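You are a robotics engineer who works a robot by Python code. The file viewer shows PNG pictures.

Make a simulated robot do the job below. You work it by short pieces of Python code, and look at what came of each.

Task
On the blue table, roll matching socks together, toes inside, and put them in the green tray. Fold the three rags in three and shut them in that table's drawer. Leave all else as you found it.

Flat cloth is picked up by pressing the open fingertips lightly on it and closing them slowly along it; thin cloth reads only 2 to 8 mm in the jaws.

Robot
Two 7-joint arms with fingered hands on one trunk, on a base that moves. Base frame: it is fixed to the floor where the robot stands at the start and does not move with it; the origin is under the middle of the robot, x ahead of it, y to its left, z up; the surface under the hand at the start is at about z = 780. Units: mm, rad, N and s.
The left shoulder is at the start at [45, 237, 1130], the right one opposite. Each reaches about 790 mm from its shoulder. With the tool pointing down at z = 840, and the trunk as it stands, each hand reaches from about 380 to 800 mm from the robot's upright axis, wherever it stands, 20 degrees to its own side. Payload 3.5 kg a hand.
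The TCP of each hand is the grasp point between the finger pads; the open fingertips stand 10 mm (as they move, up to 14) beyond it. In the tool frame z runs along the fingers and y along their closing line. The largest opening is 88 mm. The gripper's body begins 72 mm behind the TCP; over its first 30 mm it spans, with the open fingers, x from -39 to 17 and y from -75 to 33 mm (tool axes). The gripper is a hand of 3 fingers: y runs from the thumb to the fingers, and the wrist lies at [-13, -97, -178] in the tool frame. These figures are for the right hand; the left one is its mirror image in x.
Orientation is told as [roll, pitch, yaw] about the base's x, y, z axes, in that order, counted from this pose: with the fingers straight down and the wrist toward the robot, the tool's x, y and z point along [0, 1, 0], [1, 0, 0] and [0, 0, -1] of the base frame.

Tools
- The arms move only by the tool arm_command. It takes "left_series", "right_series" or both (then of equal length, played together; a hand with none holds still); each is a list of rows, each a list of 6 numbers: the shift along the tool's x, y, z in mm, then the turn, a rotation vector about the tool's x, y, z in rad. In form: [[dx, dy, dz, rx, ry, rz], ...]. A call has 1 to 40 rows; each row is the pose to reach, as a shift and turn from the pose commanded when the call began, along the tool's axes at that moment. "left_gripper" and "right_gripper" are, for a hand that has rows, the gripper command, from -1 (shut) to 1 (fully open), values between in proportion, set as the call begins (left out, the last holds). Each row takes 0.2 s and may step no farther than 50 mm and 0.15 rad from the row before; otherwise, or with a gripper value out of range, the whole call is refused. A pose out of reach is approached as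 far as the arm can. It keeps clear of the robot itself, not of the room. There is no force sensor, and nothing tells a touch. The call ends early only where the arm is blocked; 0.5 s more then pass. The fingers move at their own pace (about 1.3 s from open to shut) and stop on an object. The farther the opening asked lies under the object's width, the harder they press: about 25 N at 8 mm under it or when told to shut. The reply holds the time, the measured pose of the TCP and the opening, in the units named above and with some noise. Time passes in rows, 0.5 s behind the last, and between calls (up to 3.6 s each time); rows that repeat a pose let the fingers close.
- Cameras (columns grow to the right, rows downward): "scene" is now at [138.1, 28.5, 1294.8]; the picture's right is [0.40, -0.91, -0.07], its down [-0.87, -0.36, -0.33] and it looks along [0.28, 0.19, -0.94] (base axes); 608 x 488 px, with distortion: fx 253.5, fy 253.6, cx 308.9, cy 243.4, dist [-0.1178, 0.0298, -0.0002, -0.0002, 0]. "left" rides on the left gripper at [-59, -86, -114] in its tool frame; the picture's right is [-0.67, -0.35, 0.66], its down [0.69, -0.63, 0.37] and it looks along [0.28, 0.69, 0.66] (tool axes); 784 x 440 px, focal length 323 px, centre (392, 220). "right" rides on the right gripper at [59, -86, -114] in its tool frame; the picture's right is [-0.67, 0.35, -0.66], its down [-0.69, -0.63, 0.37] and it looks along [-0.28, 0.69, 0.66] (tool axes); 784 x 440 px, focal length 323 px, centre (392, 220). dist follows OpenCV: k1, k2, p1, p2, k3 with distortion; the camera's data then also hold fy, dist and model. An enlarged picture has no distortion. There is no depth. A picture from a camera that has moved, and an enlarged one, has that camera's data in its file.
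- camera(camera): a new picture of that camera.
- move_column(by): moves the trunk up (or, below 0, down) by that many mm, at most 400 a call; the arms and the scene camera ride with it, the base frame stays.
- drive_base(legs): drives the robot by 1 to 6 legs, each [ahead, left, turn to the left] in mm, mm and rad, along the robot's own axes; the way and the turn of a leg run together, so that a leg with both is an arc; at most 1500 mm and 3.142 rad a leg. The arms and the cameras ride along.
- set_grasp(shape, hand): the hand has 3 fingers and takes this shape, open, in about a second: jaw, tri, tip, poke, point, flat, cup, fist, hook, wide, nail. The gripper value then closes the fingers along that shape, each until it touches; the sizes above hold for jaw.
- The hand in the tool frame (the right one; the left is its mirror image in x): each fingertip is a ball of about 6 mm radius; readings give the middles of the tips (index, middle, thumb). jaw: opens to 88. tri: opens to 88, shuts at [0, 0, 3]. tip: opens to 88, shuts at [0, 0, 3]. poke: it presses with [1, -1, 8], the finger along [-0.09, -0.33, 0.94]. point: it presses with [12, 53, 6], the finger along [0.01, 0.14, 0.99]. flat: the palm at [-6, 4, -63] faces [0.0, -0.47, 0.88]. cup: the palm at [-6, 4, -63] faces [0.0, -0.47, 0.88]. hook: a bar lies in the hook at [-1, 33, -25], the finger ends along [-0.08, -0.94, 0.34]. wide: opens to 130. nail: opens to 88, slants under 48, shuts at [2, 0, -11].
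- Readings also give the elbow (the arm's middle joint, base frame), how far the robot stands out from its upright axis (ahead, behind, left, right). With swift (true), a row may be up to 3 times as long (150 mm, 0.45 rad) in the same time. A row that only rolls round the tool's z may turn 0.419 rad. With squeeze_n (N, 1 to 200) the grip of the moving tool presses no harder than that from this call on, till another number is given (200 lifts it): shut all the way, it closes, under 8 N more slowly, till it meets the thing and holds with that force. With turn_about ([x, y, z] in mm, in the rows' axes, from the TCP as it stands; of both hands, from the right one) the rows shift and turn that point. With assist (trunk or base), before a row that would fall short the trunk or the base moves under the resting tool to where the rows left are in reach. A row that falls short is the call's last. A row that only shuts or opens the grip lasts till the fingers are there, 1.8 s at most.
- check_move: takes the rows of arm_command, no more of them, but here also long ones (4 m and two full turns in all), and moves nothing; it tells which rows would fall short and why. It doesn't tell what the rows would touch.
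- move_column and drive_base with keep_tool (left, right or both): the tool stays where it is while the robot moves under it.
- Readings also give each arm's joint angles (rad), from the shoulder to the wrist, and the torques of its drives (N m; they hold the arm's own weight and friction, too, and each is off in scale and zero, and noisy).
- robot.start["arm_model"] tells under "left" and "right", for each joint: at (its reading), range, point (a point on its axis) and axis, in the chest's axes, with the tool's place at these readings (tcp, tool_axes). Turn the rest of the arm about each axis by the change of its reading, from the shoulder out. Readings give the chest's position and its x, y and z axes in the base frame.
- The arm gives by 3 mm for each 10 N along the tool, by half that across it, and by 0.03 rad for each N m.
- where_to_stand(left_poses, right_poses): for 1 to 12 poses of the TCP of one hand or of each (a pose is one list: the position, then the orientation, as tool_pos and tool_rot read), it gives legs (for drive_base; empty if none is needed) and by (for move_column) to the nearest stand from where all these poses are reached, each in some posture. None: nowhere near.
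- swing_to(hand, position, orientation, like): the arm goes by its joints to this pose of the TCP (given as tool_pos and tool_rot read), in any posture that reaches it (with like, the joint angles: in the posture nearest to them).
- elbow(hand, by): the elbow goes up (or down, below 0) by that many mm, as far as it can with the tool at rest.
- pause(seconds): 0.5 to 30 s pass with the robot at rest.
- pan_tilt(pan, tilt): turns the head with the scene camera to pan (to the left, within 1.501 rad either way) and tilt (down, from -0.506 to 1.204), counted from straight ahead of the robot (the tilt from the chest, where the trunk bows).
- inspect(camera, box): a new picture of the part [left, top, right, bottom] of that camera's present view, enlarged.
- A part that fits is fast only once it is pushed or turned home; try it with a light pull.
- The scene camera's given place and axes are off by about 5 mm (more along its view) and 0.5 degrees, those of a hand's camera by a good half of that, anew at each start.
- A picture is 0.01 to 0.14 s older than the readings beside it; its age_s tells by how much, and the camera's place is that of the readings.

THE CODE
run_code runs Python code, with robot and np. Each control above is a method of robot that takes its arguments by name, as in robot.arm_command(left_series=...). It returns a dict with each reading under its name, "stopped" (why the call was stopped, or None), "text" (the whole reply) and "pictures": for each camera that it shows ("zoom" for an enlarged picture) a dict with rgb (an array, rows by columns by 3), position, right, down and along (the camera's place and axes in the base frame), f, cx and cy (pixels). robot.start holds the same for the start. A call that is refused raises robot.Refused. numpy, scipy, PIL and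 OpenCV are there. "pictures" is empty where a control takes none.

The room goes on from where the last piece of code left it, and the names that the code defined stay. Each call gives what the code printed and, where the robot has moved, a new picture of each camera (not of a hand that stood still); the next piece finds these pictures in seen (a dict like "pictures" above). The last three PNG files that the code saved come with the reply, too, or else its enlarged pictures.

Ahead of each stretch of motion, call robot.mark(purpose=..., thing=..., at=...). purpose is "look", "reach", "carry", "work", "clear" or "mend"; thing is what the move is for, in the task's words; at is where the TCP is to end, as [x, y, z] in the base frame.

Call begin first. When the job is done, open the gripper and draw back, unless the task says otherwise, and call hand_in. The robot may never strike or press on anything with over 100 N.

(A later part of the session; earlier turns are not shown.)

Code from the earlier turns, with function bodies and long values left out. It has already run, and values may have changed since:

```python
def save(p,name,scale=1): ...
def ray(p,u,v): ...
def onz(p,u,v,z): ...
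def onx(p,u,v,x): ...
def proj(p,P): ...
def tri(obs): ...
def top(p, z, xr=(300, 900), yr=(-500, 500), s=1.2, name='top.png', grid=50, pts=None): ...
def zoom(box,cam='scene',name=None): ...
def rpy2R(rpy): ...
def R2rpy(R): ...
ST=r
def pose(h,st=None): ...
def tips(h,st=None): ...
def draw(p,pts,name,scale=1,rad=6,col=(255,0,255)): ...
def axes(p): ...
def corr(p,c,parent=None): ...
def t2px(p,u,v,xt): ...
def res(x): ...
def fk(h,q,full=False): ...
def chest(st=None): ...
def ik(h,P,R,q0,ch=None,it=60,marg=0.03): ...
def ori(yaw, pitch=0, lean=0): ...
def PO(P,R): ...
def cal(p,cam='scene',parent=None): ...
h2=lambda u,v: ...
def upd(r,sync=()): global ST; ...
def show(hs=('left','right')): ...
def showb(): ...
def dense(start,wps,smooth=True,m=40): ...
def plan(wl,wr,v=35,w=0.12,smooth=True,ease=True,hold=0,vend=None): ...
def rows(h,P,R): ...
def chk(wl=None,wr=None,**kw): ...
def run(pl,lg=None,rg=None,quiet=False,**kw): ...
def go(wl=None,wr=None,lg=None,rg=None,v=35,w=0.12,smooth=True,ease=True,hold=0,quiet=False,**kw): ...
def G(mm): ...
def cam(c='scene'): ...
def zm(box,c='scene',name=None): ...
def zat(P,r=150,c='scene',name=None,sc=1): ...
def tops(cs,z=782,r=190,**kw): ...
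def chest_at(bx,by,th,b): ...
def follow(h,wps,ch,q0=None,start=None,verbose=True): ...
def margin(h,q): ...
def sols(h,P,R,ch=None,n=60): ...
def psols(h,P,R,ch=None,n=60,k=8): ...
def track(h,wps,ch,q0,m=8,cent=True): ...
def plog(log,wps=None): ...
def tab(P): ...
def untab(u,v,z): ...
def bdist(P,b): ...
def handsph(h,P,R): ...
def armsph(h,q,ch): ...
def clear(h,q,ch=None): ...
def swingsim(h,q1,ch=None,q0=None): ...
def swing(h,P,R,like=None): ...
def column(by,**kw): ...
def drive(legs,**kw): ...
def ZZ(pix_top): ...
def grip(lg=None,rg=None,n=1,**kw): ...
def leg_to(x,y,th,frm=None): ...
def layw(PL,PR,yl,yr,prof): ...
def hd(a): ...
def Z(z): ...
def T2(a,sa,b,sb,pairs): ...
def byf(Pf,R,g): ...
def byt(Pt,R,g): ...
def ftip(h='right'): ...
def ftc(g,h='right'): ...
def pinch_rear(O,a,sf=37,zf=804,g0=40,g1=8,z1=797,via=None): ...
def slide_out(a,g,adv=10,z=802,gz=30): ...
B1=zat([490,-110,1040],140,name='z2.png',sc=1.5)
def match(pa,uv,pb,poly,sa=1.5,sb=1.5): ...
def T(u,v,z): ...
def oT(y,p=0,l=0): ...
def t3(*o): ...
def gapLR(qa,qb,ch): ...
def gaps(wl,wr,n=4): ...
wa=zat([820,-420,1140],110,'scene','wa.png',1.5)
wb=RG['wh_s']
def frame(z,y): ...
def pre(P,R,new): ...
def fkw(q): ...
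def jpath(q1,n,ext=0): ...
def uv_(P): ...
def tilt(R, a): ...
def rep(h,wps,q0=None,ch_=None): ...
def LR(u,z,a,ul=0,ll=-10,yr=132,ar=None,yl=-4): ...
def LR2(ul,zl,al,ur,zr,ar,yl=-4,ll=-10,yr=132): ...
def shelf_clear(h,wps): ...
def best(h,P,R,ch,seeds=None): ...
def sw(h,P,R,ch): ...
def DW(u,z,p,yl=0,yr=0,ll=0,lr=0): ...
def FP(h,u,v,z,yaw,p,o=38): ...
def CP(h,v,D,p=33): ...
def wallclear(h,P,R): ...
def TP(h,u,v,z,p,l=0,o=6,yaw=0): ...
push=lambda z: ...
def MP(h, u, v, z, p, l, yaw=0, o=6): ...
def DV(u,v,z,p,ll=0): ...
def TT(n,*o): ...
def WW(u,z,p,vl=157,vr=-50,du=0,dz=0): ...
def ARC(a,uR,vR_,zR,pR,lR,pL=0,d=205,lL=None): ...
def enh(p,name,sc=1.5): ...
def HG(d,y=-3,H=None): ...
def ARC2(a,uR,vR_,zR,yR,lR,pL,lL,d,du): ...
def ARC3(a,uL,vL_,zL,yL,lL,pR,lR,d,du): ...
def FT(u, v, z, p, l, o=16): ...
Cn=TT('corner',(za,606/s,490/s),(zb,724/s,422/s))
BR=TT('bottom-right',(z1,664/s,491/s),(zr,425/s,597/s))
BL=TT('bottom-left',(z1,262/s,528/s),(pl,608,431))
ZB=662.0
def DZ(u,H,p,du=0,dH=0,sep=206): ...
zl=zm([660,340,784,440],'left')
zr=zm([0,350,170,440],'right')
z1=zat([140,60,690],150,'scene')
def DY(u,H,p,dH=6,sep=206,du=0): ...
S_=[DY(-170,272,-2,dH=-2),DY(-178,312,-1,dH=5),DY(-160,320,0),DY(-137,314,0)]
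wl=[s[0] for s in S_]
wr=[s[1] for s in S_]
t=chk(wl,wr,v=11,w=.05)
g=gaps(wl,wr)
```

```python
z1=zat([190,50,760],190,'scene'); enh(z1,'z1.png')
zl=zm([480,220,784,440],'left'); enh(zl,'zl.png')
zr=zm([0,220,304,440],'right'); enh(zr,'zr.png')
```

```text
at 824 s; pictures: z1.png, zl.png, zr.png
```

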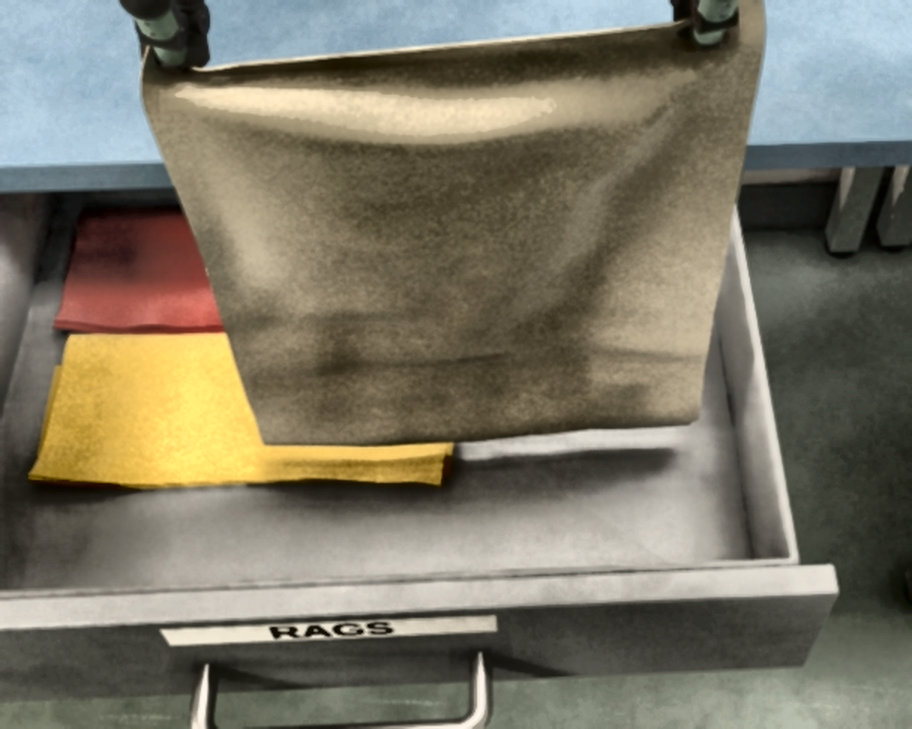

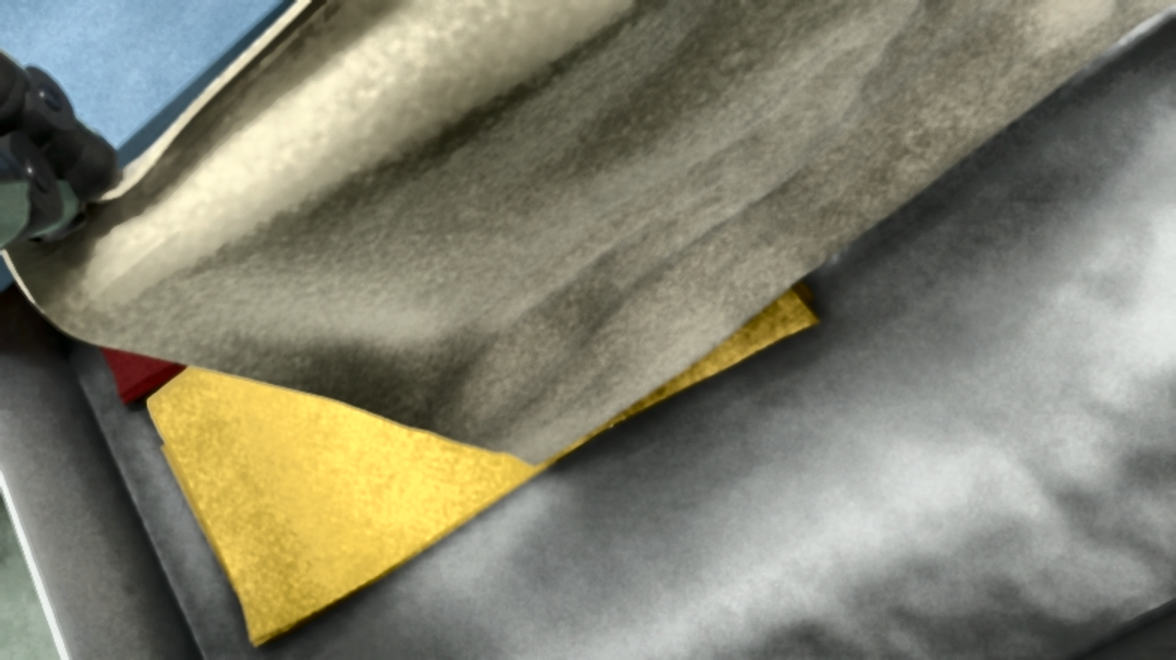

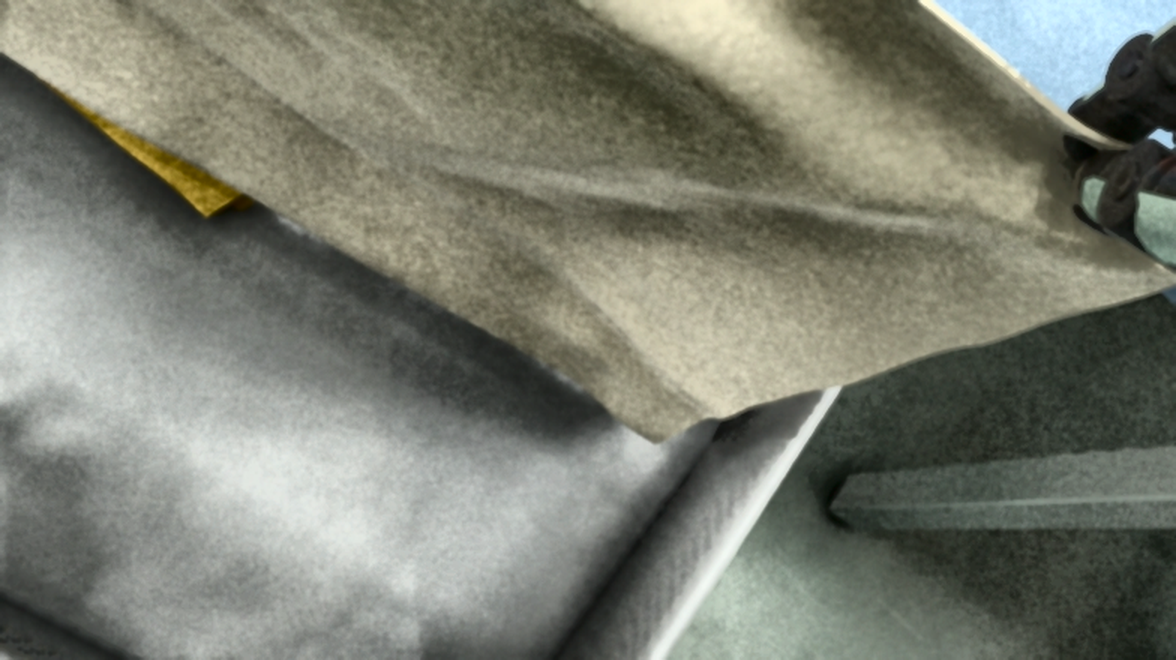

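```python
s=1.5
BL=TT('bottom-left',(z1,265/s,443/s),(zl,537/s,464/s))
BR=TT('bottom-right',(z1,696/s,422/s),(zr,655/s,443/s))
bot=[(265,443),(380,445),(460,440),(560,429),(660,427),(696,422)]
for uv in [(620,410),(790,287),(980,145),(1130,40)]:
    P,e,q_=match(zl,uv,z1,bot); print(uv_(P),e,q_)
for uv in [(50,85),(250,200),(430,303),(590,398)]:
    P,e,q_=match(zr,uv,z1,bot); print(uv_(P),e,q_)
print('yellow corner',uv_(onz(zl,818/s,321/s,665)),uv_(onz(zr,208/s,217/s,665)),uv_(onz(z1,441/s,484/s,665)))
seq=[DY(-139,298,-1),DY(-165,262,-6),DY(-200,226,-14),DY(-231,194,-22),DY(-205,170,-16),DY(-165,130,-8),DY(-129,94,0),DY(-165,78,-8),DY(-196,55,-17),DY(-211,30,-25),DY(-228,17,-38)]
rep('left',[s_[0] for s_ in seq]); print([wallclear('left',*s_[0]) for s_ in seq]); print([wallclear('right',*s_[1]) for s_ in seq])
```

```text
bottom-left [-158.  178.  716.] [1.7 1.7]
bottom-right [-148.  -67.  706.] [0.7 0.7]
[-157.  148.  713.] 0.1 [317. 444.]
[-153.   86.  704.] 0.3 [430. 442.]
[-151.   22.  706.] 0.3 [543. 431.]
[-149.  -24.  704.] 0.2 [622. 428.]
[-161.  126.  716.] 0.4 [356. 445.]
[-156.   74.  708.] 0.1 [452. 441.]
[-152.   18.  709.] 0.4 [550. 430.]
[-147.  -42.  700.] 0.3 [653. 427.]
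yellow corner [-159.   86.  665.] [-158.   84.  665.] [-160.   83.  665.]
left [-139.  161.  963.] e 0.0 0.0 margin 0.48 q [ 1.37  0.98 -0.84  2.03  1.63 -2.04  1.92] wrist [  92.  157. 1142.] elbow [  -9.  415. 1068.]
left [-165.  161.  927.] e 0.0 0.0 margin 0.43 q [ 1.35  1.01 -0.93  2.08  1.65 -1.98  1.96] wrist [  82.  156. 1114.] elbow [ -14.  422. 1066.]
left [-200.  161.  891.] e 0.0 0.0 margin 0.4 q [ 1.34  1.02 -1.02  2.11  1.72 -1.93  2.  ] wrist [  74.  156. 1087.] elbow [ -18.  427. 1063.]
left [-231.  161.  859.] e 0.0 0.0 margin 0.4 q [ 1.32  1.03 -1.09  2.12  1.78 -1.88  2.  ] wrist [  71.  156. 1060.] elbow [ -20.  428. 1057.]
left [-205.  161.  835.] e 0.0 0.0 margin 0.44 q [ 1.27  1.   -1.12  2.08  1.57 -1.8   1.95] wrist [  76.  156. 1033.] elbow [ -22.  426. 1041.]
left [-165.  161.  795.] e 0.1 0.0 margin 0.54 q [ 1.18  0.93 -1.14  1.97  1.26 -1.67  1.86] wrist [ 89. 156. 985.] elbow [ -26.  419. 1009.]
left [-129.  161.  759.] e 0.1 0.0 margin 0.66 q [ 1.1   0.87 -1.16  1.86  0.96 -1.52  1.81] wrist [ 99. 157. 937.] elbow [-31. 409. 981.]
left [-165.  161.  743.] e 0.0 0.0 margin 0.62 q [ 1.09  0.88 -1.17  1.89  1.1  -1.57  1.82] wrist [ 89. 156. 933.] elbow [-34. 412. 979.]
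left [-196.  161.  720.] e 0.0 0.0 margin 0.65 q [ 1.09  0.87 -1.21  1.86  1.24 -1.56  1.8 ] wrist [ 88. 156. 918.] elbow [-34. 410. 977.]
left [-211.  161.  695.] e 0.0 0.0 margin 0.75 q [ 1.11  0.84 -1.27  1.77  1.36 -1.51  1.72] wrist [101. 157. 897.] elbow [-28. 401. 976.]
left [-228.  161.  682.] e 0.1 0.001 margin 0.91 q [ 1.16  0.79 -1.31  1.61  1.63 -1.52  1.58] wrist [130. 158. 882.] elbow [-18. 386. 977.]
[(249, 'knuckle'), (223, 'knuckle'), (195, 'thumb'), (159, 'knuckle'), (141, 'thumb'), (104, 'thumb'), (87, 'knuckle'), (60, 'thumb'), (32, 'thumb'), (14, 'thumb'), (11, 'thumb')]
[(255, 'knuckle'), (228, 'knuckle'), (189, 'knuckle'), (150, 'knuckle'), (132, 'knuckle'), (100, 'knuckle'), (72, 'thumb'), (52, 'knuckle'), (31, 'knuckle'), (14, 'body2'), (11, 'thumb')]
at 824 s; pictures: none, as the robot has not moved
```

```python
S_=[DY(-141,285,-1,du=-3,dH=4),DY(-150,264,-4,du=-5,dH=4),DY(-186,232,-13,du=-5,dH=4),DY(-223,197,-22,du=-5,dH=4)]
wl=[s[0] for s in S_]; wr=[s[1] for s in S_]
t=chk(wl,wr,v=12,w=.05); g=gaps(wl,wr); print(g)
if 'short' not in t and min(g[0])>5:
    robot.mark(purpose='work',thing='white rag',at=[float(x) for x in wl[-1][0]])
    go(wl,wr,v=12,w=.05)
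    pl=cam('left'); pr=cam('right')
    z1=zat([140,50,740],190,'scene'); enh(z1,'z1.png')
    top([pl],665,xr=(60,260),yr=(-130,220),s=3.0,grid=20,name='t1.png'); top([pr],665,xr=(60,260),yr=(-130,220),s=3.0,grid=20,name='t2.png')
    print(ST['left_fingertips'],ST['right_fingertips'])
```

```text
14 rows: every row is in reach
left fingertips at the last pose, as now bent (base frame): [[101.0, 140.0, 859.0], [102.0, 155.0, 856.0], [102.0, 147.0, 861.0]]
right fingertips at the last pose, as now bent (base frame): [[109.0, -54.0, 861.0], [107.0, -71.0, 863.0], [103.0, -60.0, 866.0]]
([36, 36, 36, 36, 36, 36, 36], [206, 206, 206, 206, 206, 206, 206])
left [102.  143.9 861.7] rpy [-0. 22.  3.] err [-0.7 -0.4 -0.3] [-0.004 -0.004  0.011] gap 0.0 elbow [-25.0, 422.0, 1019.0] q [ 1.19  0.94 -0.9   2.1   1.82 -2.09  2.04]
right [107.1 -60.7 867. ] rpy [ 0. 22.  3.] err [-0.3  1.   1. ] [ 0.    -0.007 -0.003] gap 0.0 elbow [4.0, -338.0, 982.0] q [ 1.2   0.66 -0.83  1.98  1.86 -2.34  2.13]
[[-5.0, -0.8, 2.9], [10.5, 1.5, 5.1], [1.8, 0.5, 1.1]] [[8.8, 5.6, 3.4], [-9.3, 1.6, 3.7], [1.6, -2.5, 0.5]]
at 827 s; pictures: scene, right, left, z1.png, t1.png, t2.png
```

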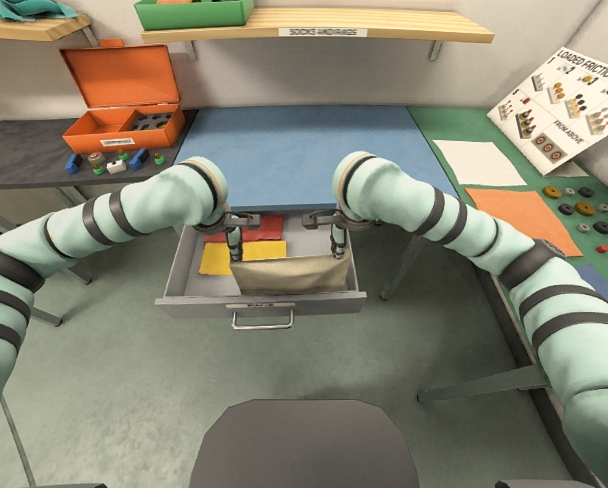

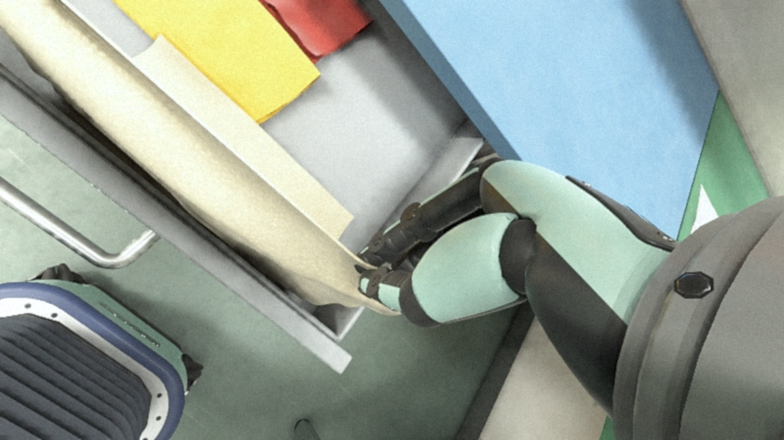

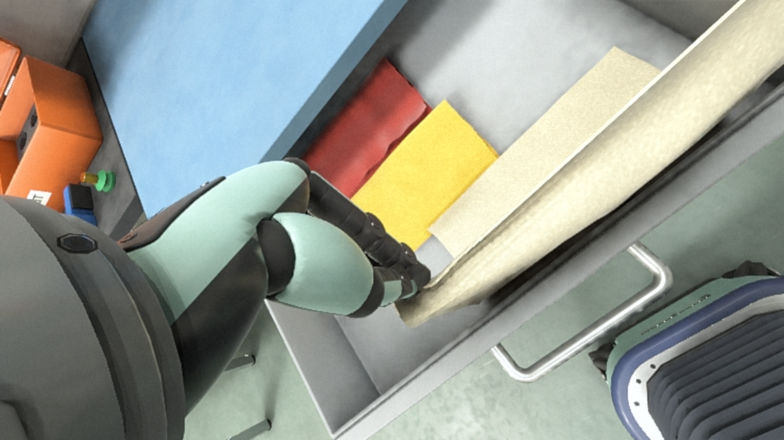

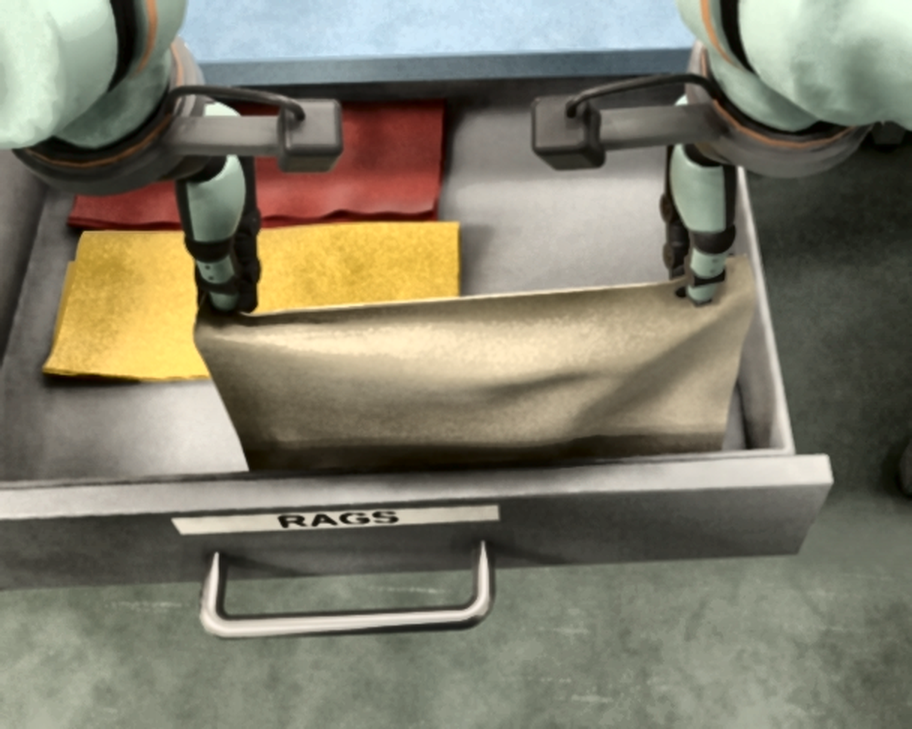

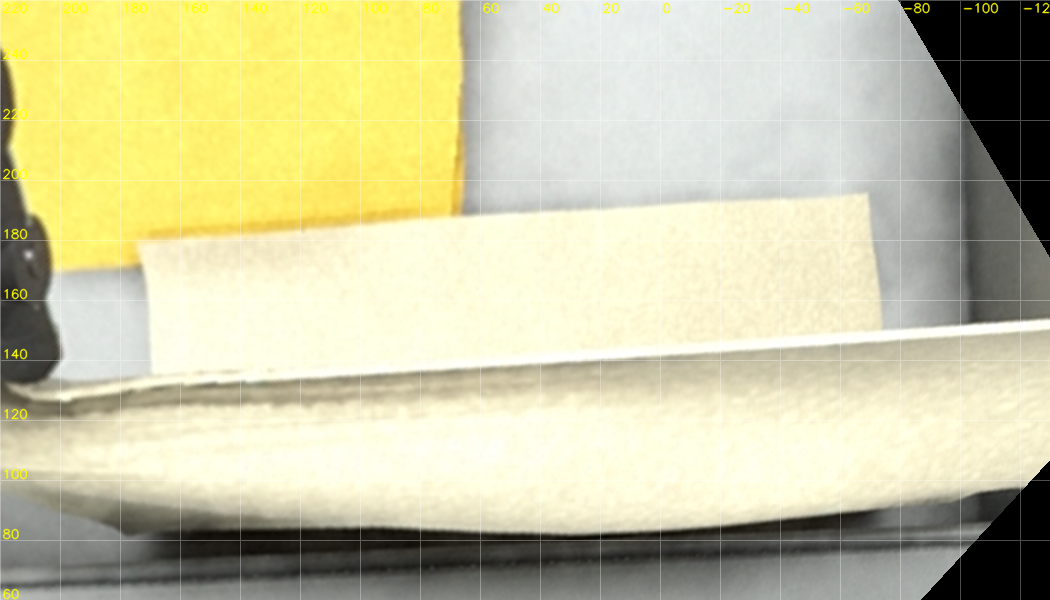

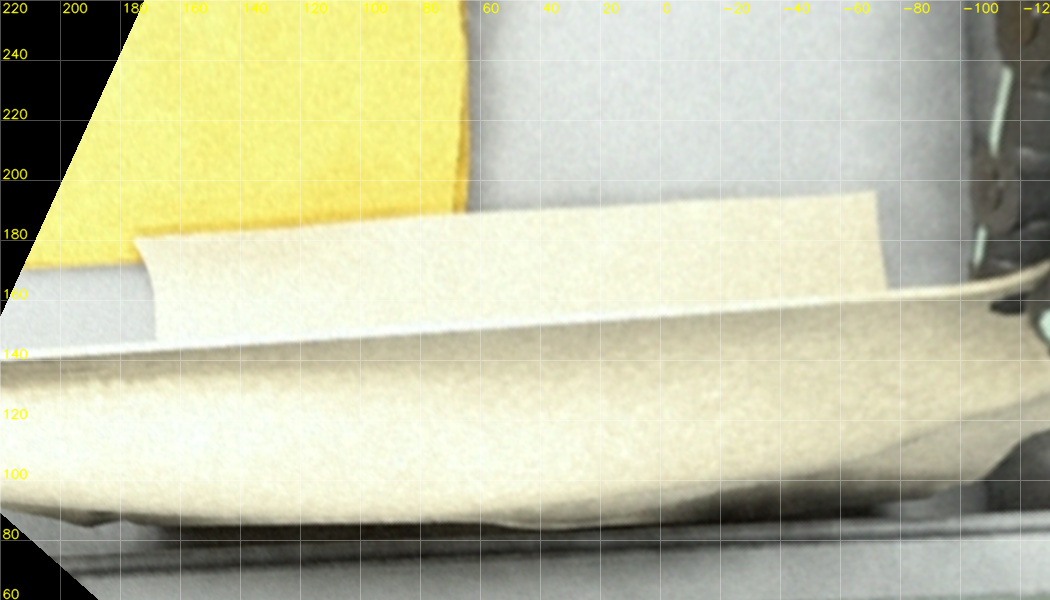

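```python
def DX(u,H,p,v=170,dH=4,sep=206,du=-4): return (T(u,v,ZB+H+3),oT(0,p)),(T(u+du,v-sep,ZB+H+3+dH),oT(0,p))
S_=[DX(-223,188,-21,v=164),DX(-203,169,-17,v=168),DX(-166,133,-10),DX(-131,99,-4)]
wl=[s[0] for s in S_]; wr=[s[1] for s in S_]
t=chk(wl,wr,v=12,w=.05); g=gaps(wl,wr); print(g)
if 'short' not in t and min(g[0])>5:
    robot.mark(purpose='work',thing='white rag',at=[float(x) for x in wl[-1][0]])
    go(wl,wr,v=12,w=.05)
    pl=cam('left'); pr=cam('right')
    z1=zat([160,50,700],160,'scene'); enh(z1,'z1.png')
    top([pl],667,xr=(60,260),yr=(-130,220),s=3.0,grid=20,name='t1.png'); top([pr],667,xr=(60,260),yr=(-130,220),s=3.0,grid=20,name='t2.png')
    print(ST['left_fingertips'],ST['right_fingertips'])
```

```text
13 rows: every row is in reach
left fingertips at the last pose, as now bent (base frame): [[193.0, 153.0, 760.0], [195.0, 168.0, 758.0], [194.0, 160.0, 762.0]]
right fingertips at the last pose, as now bent (base frame): [[204.0, -39.0, 763.0], [202.0, -57.0, 765.0], [196.0, -46.0, 767.0]]
([36, 36, 36, 36, 36, 36], [206, 206, 206, 206, 206, 206])
left [193.4 157.6 763.9] rpy [-0.  4.  3.] err [-0.7 -0.  -0.1] [-0.002  0.     0.007] gap 0.0 elbow [-55.0, 404.0, 939.0] q [ 0.93  0.78 -0.87  1.85  1.04 -1.69  1.66]
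right [199.7 -47.5 769. ] rpy [-0.  4.  3.] err [-0.1  0.8  1. ] [-0.005  0.001 -0.002] gap 0.0 elbow [-29.0, -309.0, 911.0] q [ 0.99  0.49 -0.84  1.71  0.98 -1.82  1.61]
[[-5.0, -0.8, 2.9], [10.5, 1.5, 5.1], [1.8, 0.5, 1.1]] [[8.9, 2.3, 3.9], [-8.8, -0.3, 2.9], [3.8, -2.6, 1.9]]
at 831 s; pictures: scene, right, left, z1.png, t1.png, t2.png
```

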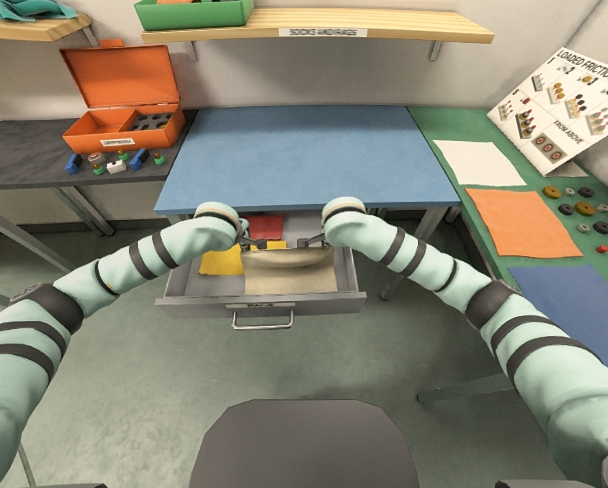

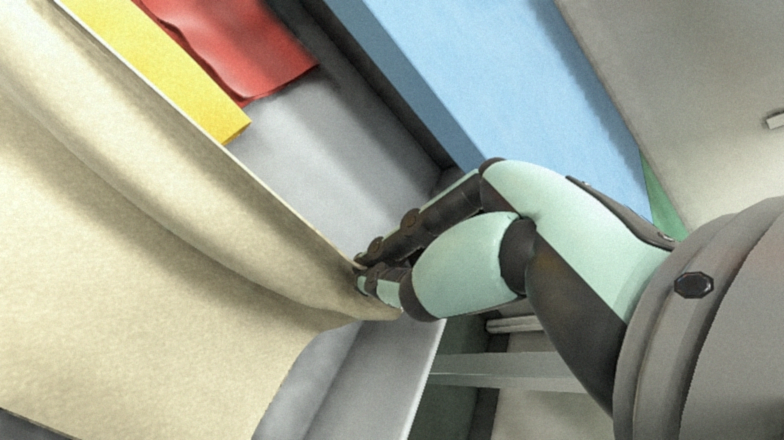

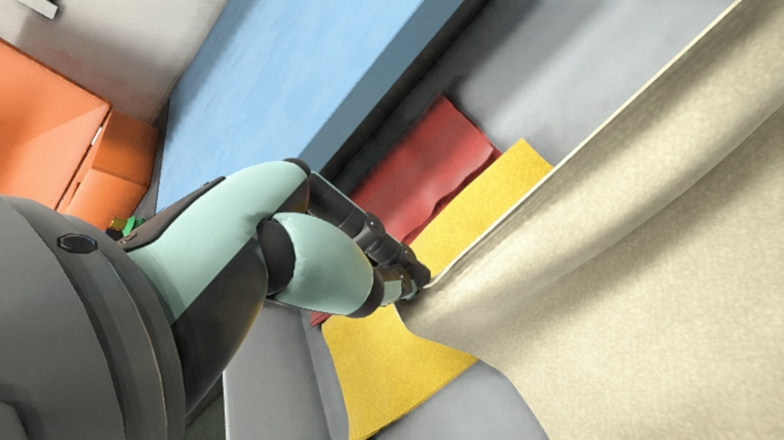

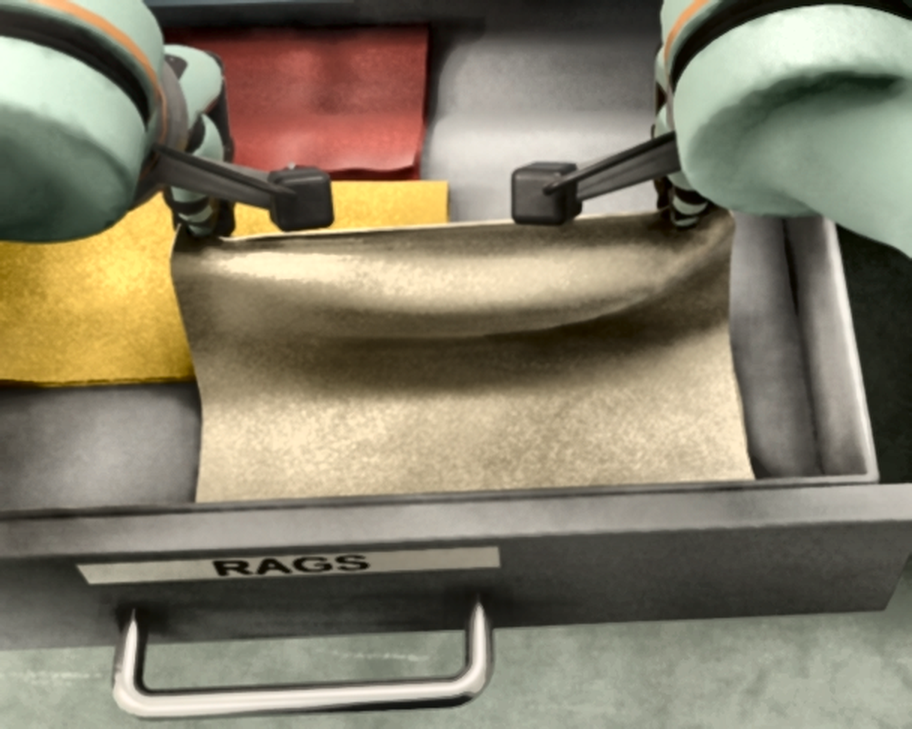

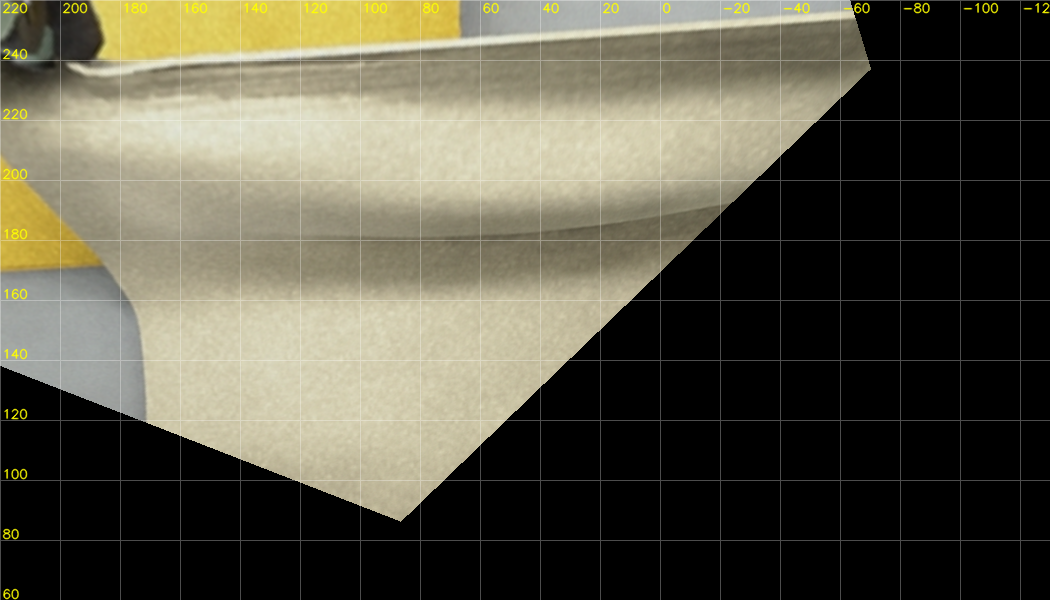

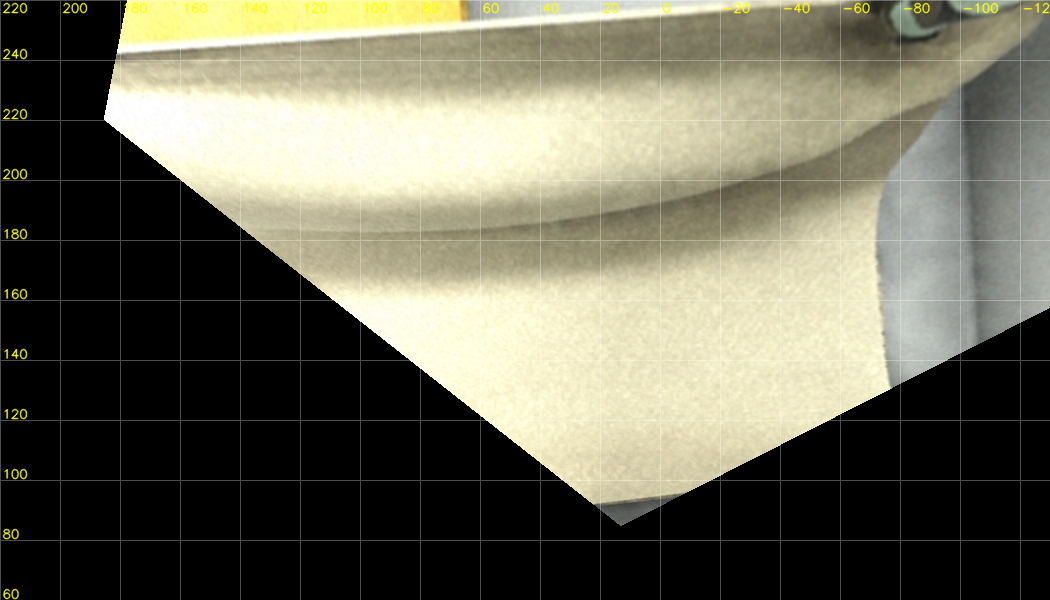

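```python
def DQ(ul,Hl,ur,Hr,p,v=170,sep=207): return (T(ul,v,ZB+Hl+3),oT(0,p)),(T(ur,v-sep,ZB+Hr+3),oT(0,p))
S1_=[DQ(-117,87,-113,90,-3)]
S2_=[DQ(-142,84,-137,88,-7),DQ(-176,71,-172,76,-13),DQ(-200,52,-198,56,-19),DQ(-212,33,-210,36,-24)]
wl=[s[0] for s in S1_+S2_]; wr=[s[1] for s in S1_+S2_]
c_=[wallclear('left',*w) for w in wl]+[wallclear('right',*w) for w in wr]; print(c_)
t=chk(wl,wr,v=11,w=.05); g=gaps(wl,wr); print(g)
if 'short' not in t and min(g[0])>5 and min(c_)[0]>6:
    robot.mark(purpose='work',thing='white rag',at=[float(x) for x in wl[-1][0]])
    go(wl,wr,v=10,w=.05,smooth=False)
    pl=cam('left'); pr=cam('right')
    z1=zat([160,50,680],160,'scene'); enh(z1,'z1.png')
    top([pl],668,xr=(60,260),yr=(-130,220),s=3.0,grid=20,name='t1.png'); top([pr],668,xr=(60,260),yr=(-130,220),s=3.0,grid=20,name='t2.png')
    print(ST['left_fingertips'],ST['right_fingertips'])
```

```text
[(70, 'knuckle'), (80, 'thumb'), (53, 'thumb'), (29, 'thumb'), (14, 'thumb'), (66, 'knuckle'), (61, 'knuckle'), (48, 'knuckle'), (34, 'thumb'), (17, 'thumb')]
15 rows: every row is in reach
left fingertips at the last pose, as now bent (base frame): [[111.0, 149.0, 695.0], [112.0, 164.0, 692.0], [112.0, 156.0, 696.0]]
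right fingertips at the last pose, as now bent (base frame): [[125.0, -44.0, 696.0], [123.0, -63.0, 699.0], [121.0, -50.0, 700.0]]
([37, 37, 37, 37, 37, 37], [207, 207, 207, 207, 207, 207])
left [113.1 154.  697.9] rpy [-0. 24.  3.] err [-0.1  0.2 -0.1] [-0.006 -0.005  0.008] gap 0.0 elbow [-71.0, 403.0, 918.0] q [ 0.85  0.76 -0.92  1.81  1.29 -1.77  1.66]
right [124.6 -51.4 701.4] rpy [-0. 24.  3.] err [-0.4  1.5  0.4] [-0.002  0.002 -0.002] gap 0.0 elbow [-50.0, -305.0, 885.0] q [ 0.9   0.45 -0.86  1.64  1.24 -1.94  1.64]
[[-4.9, -1.1, 1.7], [9.7, 3.2, 4.8], [1.2, 1.0, 0.6]] [[8.4, 3.8, 3.9], [-9.4, -0.2, 2.0], [4.3, -2.6, 1.9]]
at 835 s; pictures: scene, right, left, z1.png, t1.png, t2.png
```

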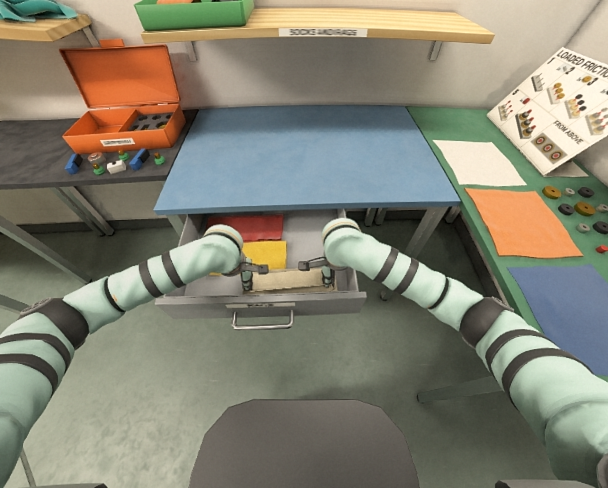

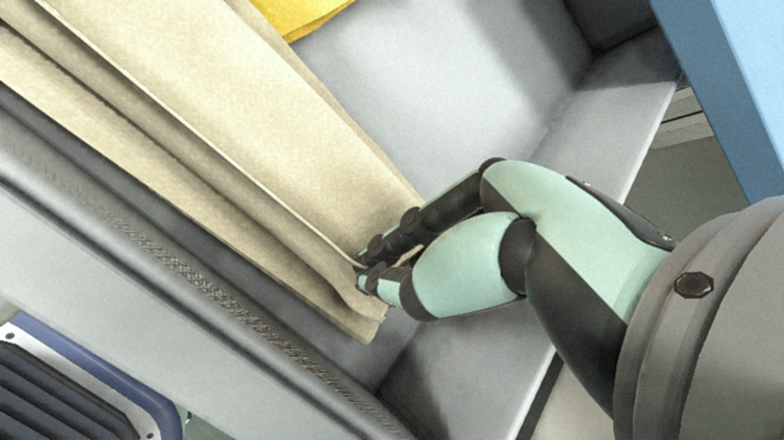

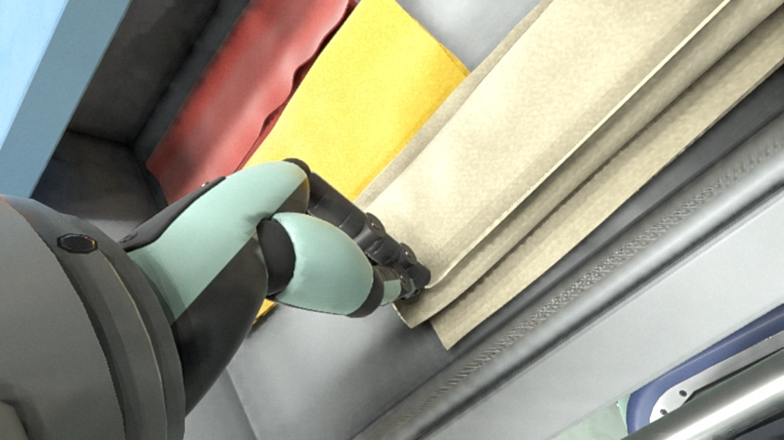

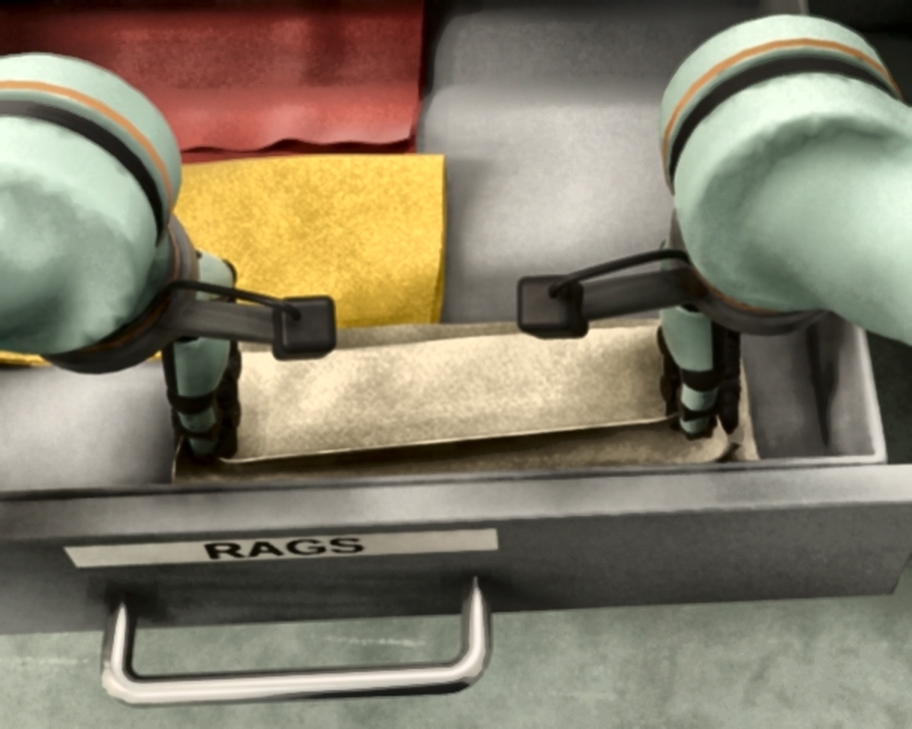

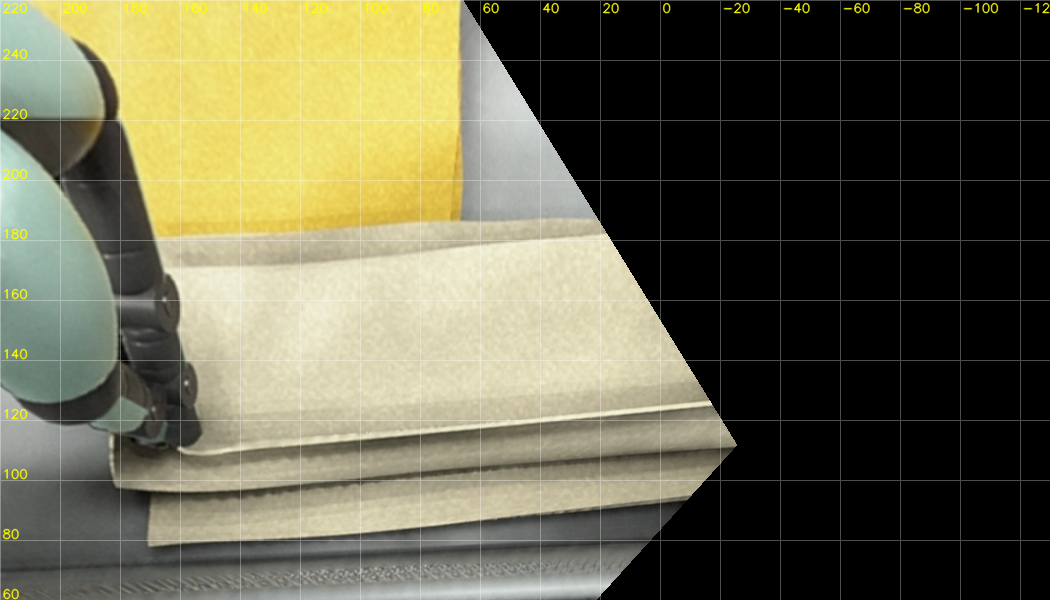

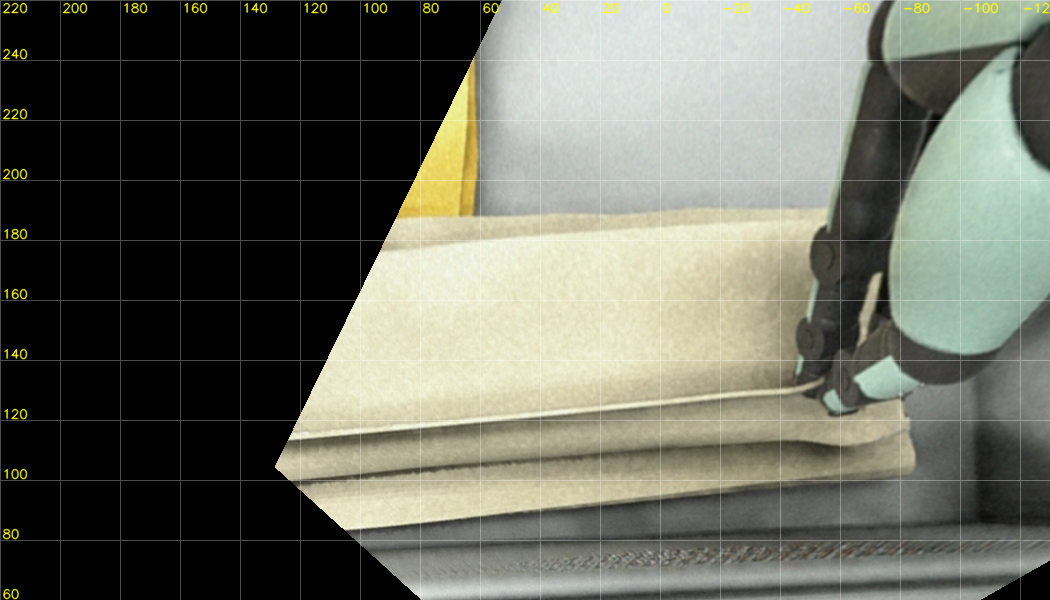

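```python
z1=zat([160,45,675],90,'scene'); enh(z1,'z1.png')
zl=zm([330,0,720,360],'left'); enh(zl,'zl.png')
zr=zm([60,0,450,360],'right'); enh(zr,'zr.png')
print(zl['rgb'].shape,zr['rgb'].shape,z1['rgb'].shape)
```

```text
(440, 784, 3) (440, 784, 3) (486, 608, 3)
at 835 s; pictures: z1.png, zl.png, zr.png
```

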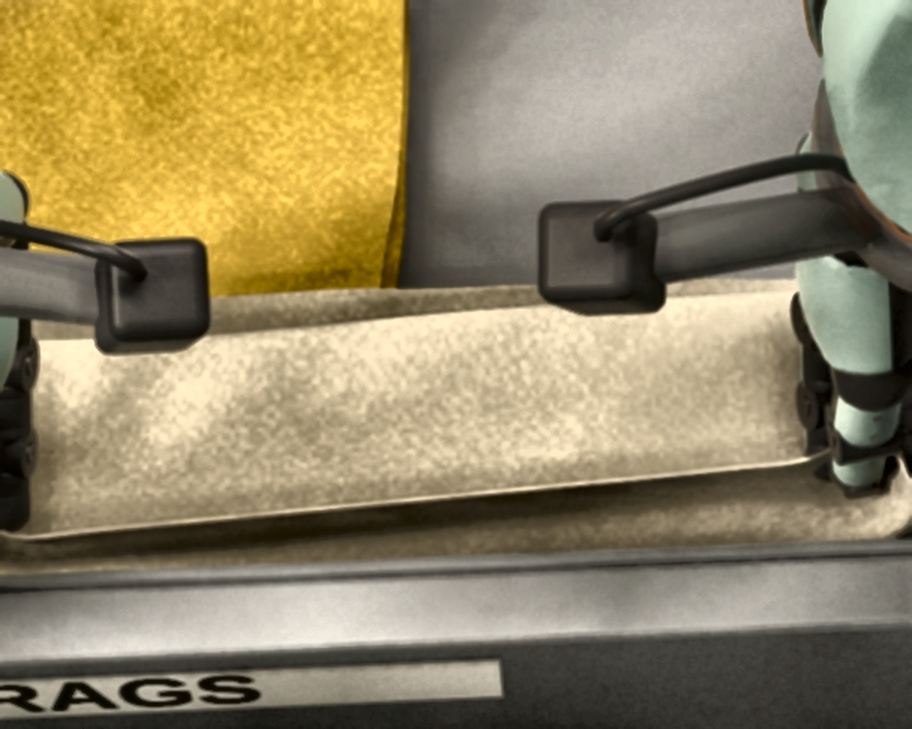

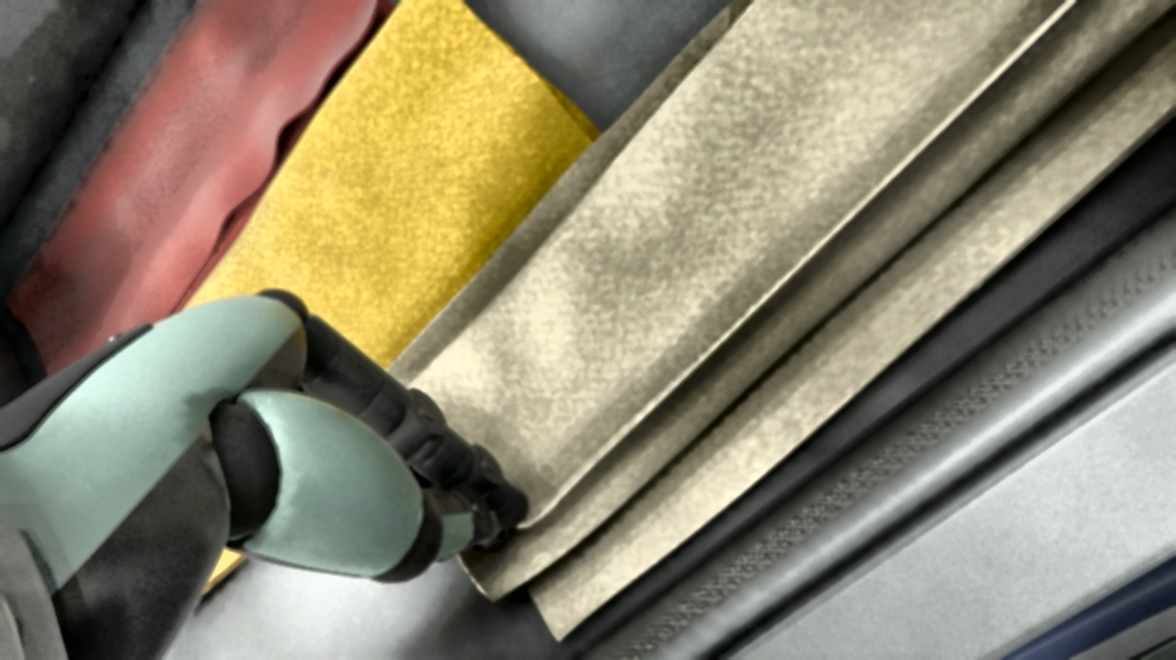

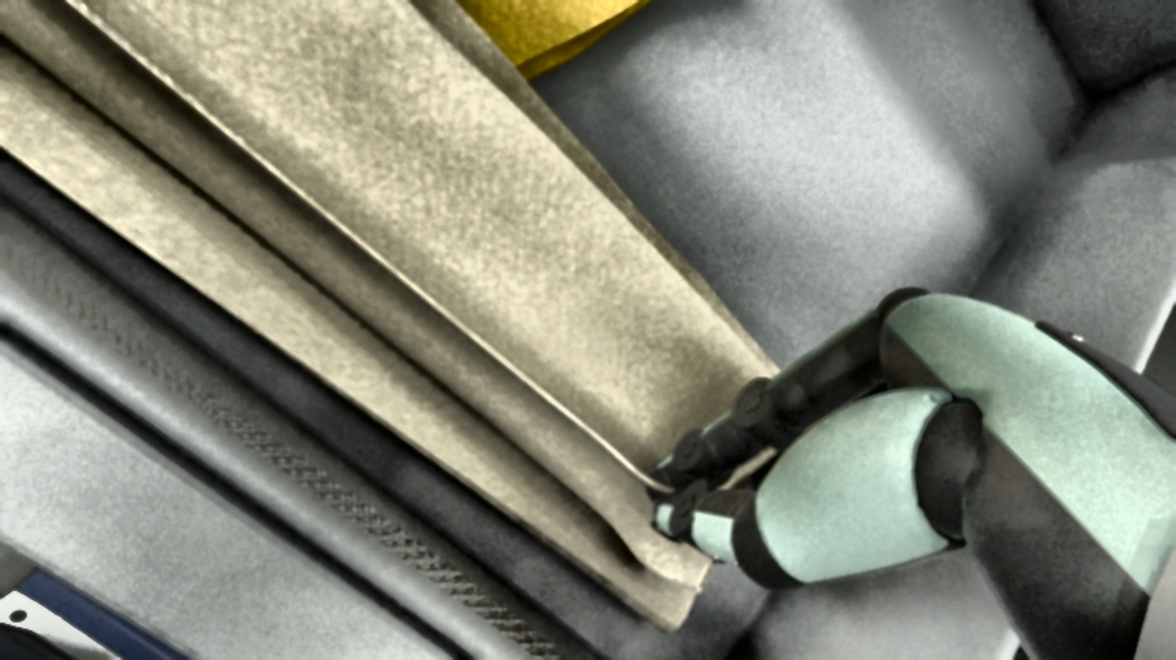

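```python
fe=[(30,318),(215,296),(300,291),(390,287),(470,287),(540,284),(670,281),(795,279)]
le=[(30,338),(100,340),(210,336),(300,326),(400,315),(540,305),(665,295),(795,292)]
he=[(10,537),(60,535),(300,512),(550,486),(790,464),(830,452)]
for nm,zz,pts,poly in [('far L',zl,[(390,368),(470,283),(550,190),(600,135),(700,35)],fe),('far R',zr,[(460,3),(530,85),(620,192),(700,280),(778,372)],fe),
   ('fold L',zl,[(412,385),(500,295),(600,178),(700,58)],le),('fold R',zr,[(415,3),(520,110),(620,215),(700,297)],le),
   ('held L',zl,[(560,497),(700,362),(880,185),(1060,10)],he),('held R',zr,[(80,10),(260,160),(450,315),(620,458)],he)]:
    print(nm,[(uv_(match(zz,uv,z1,poly)[0]).tolist()) for uv in pts])
print('front fold',[uv_(onz(zl,u/1.5,v/1.5,665)).tolist() for u,v in [(562,640),(800,445),(1000,268)]],[uv_(onz(zr,u/1.5,v/1.5,665)).tolist() for u,v in [(100,228),(400,440),(675,630)]])
print('J',[uv_(onz(zl,u/1.5,v/1.5,680)).tolist() for u,v in [(495,600),(720,422),(950,212)]],[uv_(onz(zr,u/1.5,v/1.5,680)).tolist() for u,v in [(100,115),(400,350),(650,572)]])
```

```text
far L [[-244.0, 113.0, 840.0], [-254.0, 110.0, 858.0], [-244.0, 114.0, 840.0], [-244.0, 114.0, 840.0], [-243.0, 114.0, 839.0]]
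far R [[-137.0, 104.0, 660.0], [71.0, 184.0, 295.0], [-154.0, 34.0, 687.0], [-137.0, -3.0, 655.0], [-184.0, -16.0, 738.0]]
fold L [[-182.0, 157.0, 719.0], [-172.0, 130.0, 699.0], [-165.0, 92.0, 691.0], [-155.0, 52.0, 676.0]]
fold R [[-107.0, 148.0, 582.0], [-137.0, 77.0, 643.0], [-154.0, 30.0, 676.0], [-150.0, -5.0, 672.0]]
held L [[-220.0, 153.0, 695.0], [-218.0, 108.0, 696.0], [-216.0, 60.0, 698.0], [-214.0, 21.0, 698.0]]
held R [[-216.0, 124.0, 689.0], [-214.0, 87.0, 690.0], [-213.0, 38.0, 694.0], [-211.0, -12.0, 697.0]]
front fold [[-247.0, 188.0, 665.0], [-245.0, 104.0, 665.0], [-242.0, 47.0, 665.0]] [[-245.0, 103.0, 665.0], [-240.0, 27.0, 665.0], [-233.0, -70.0, 665.0]]
J [[-228.0, 191.0, 680.0], [-230.0, 114.0, 680.0], [-227.0, 49.0, 680.0]] [[-228.0, 113.0, 680.0], [-224.0, 42.0, 680.0], [-226.0, -45.0, 680.0]]
at 835 s; pictures: none, as the robot has not moved
```

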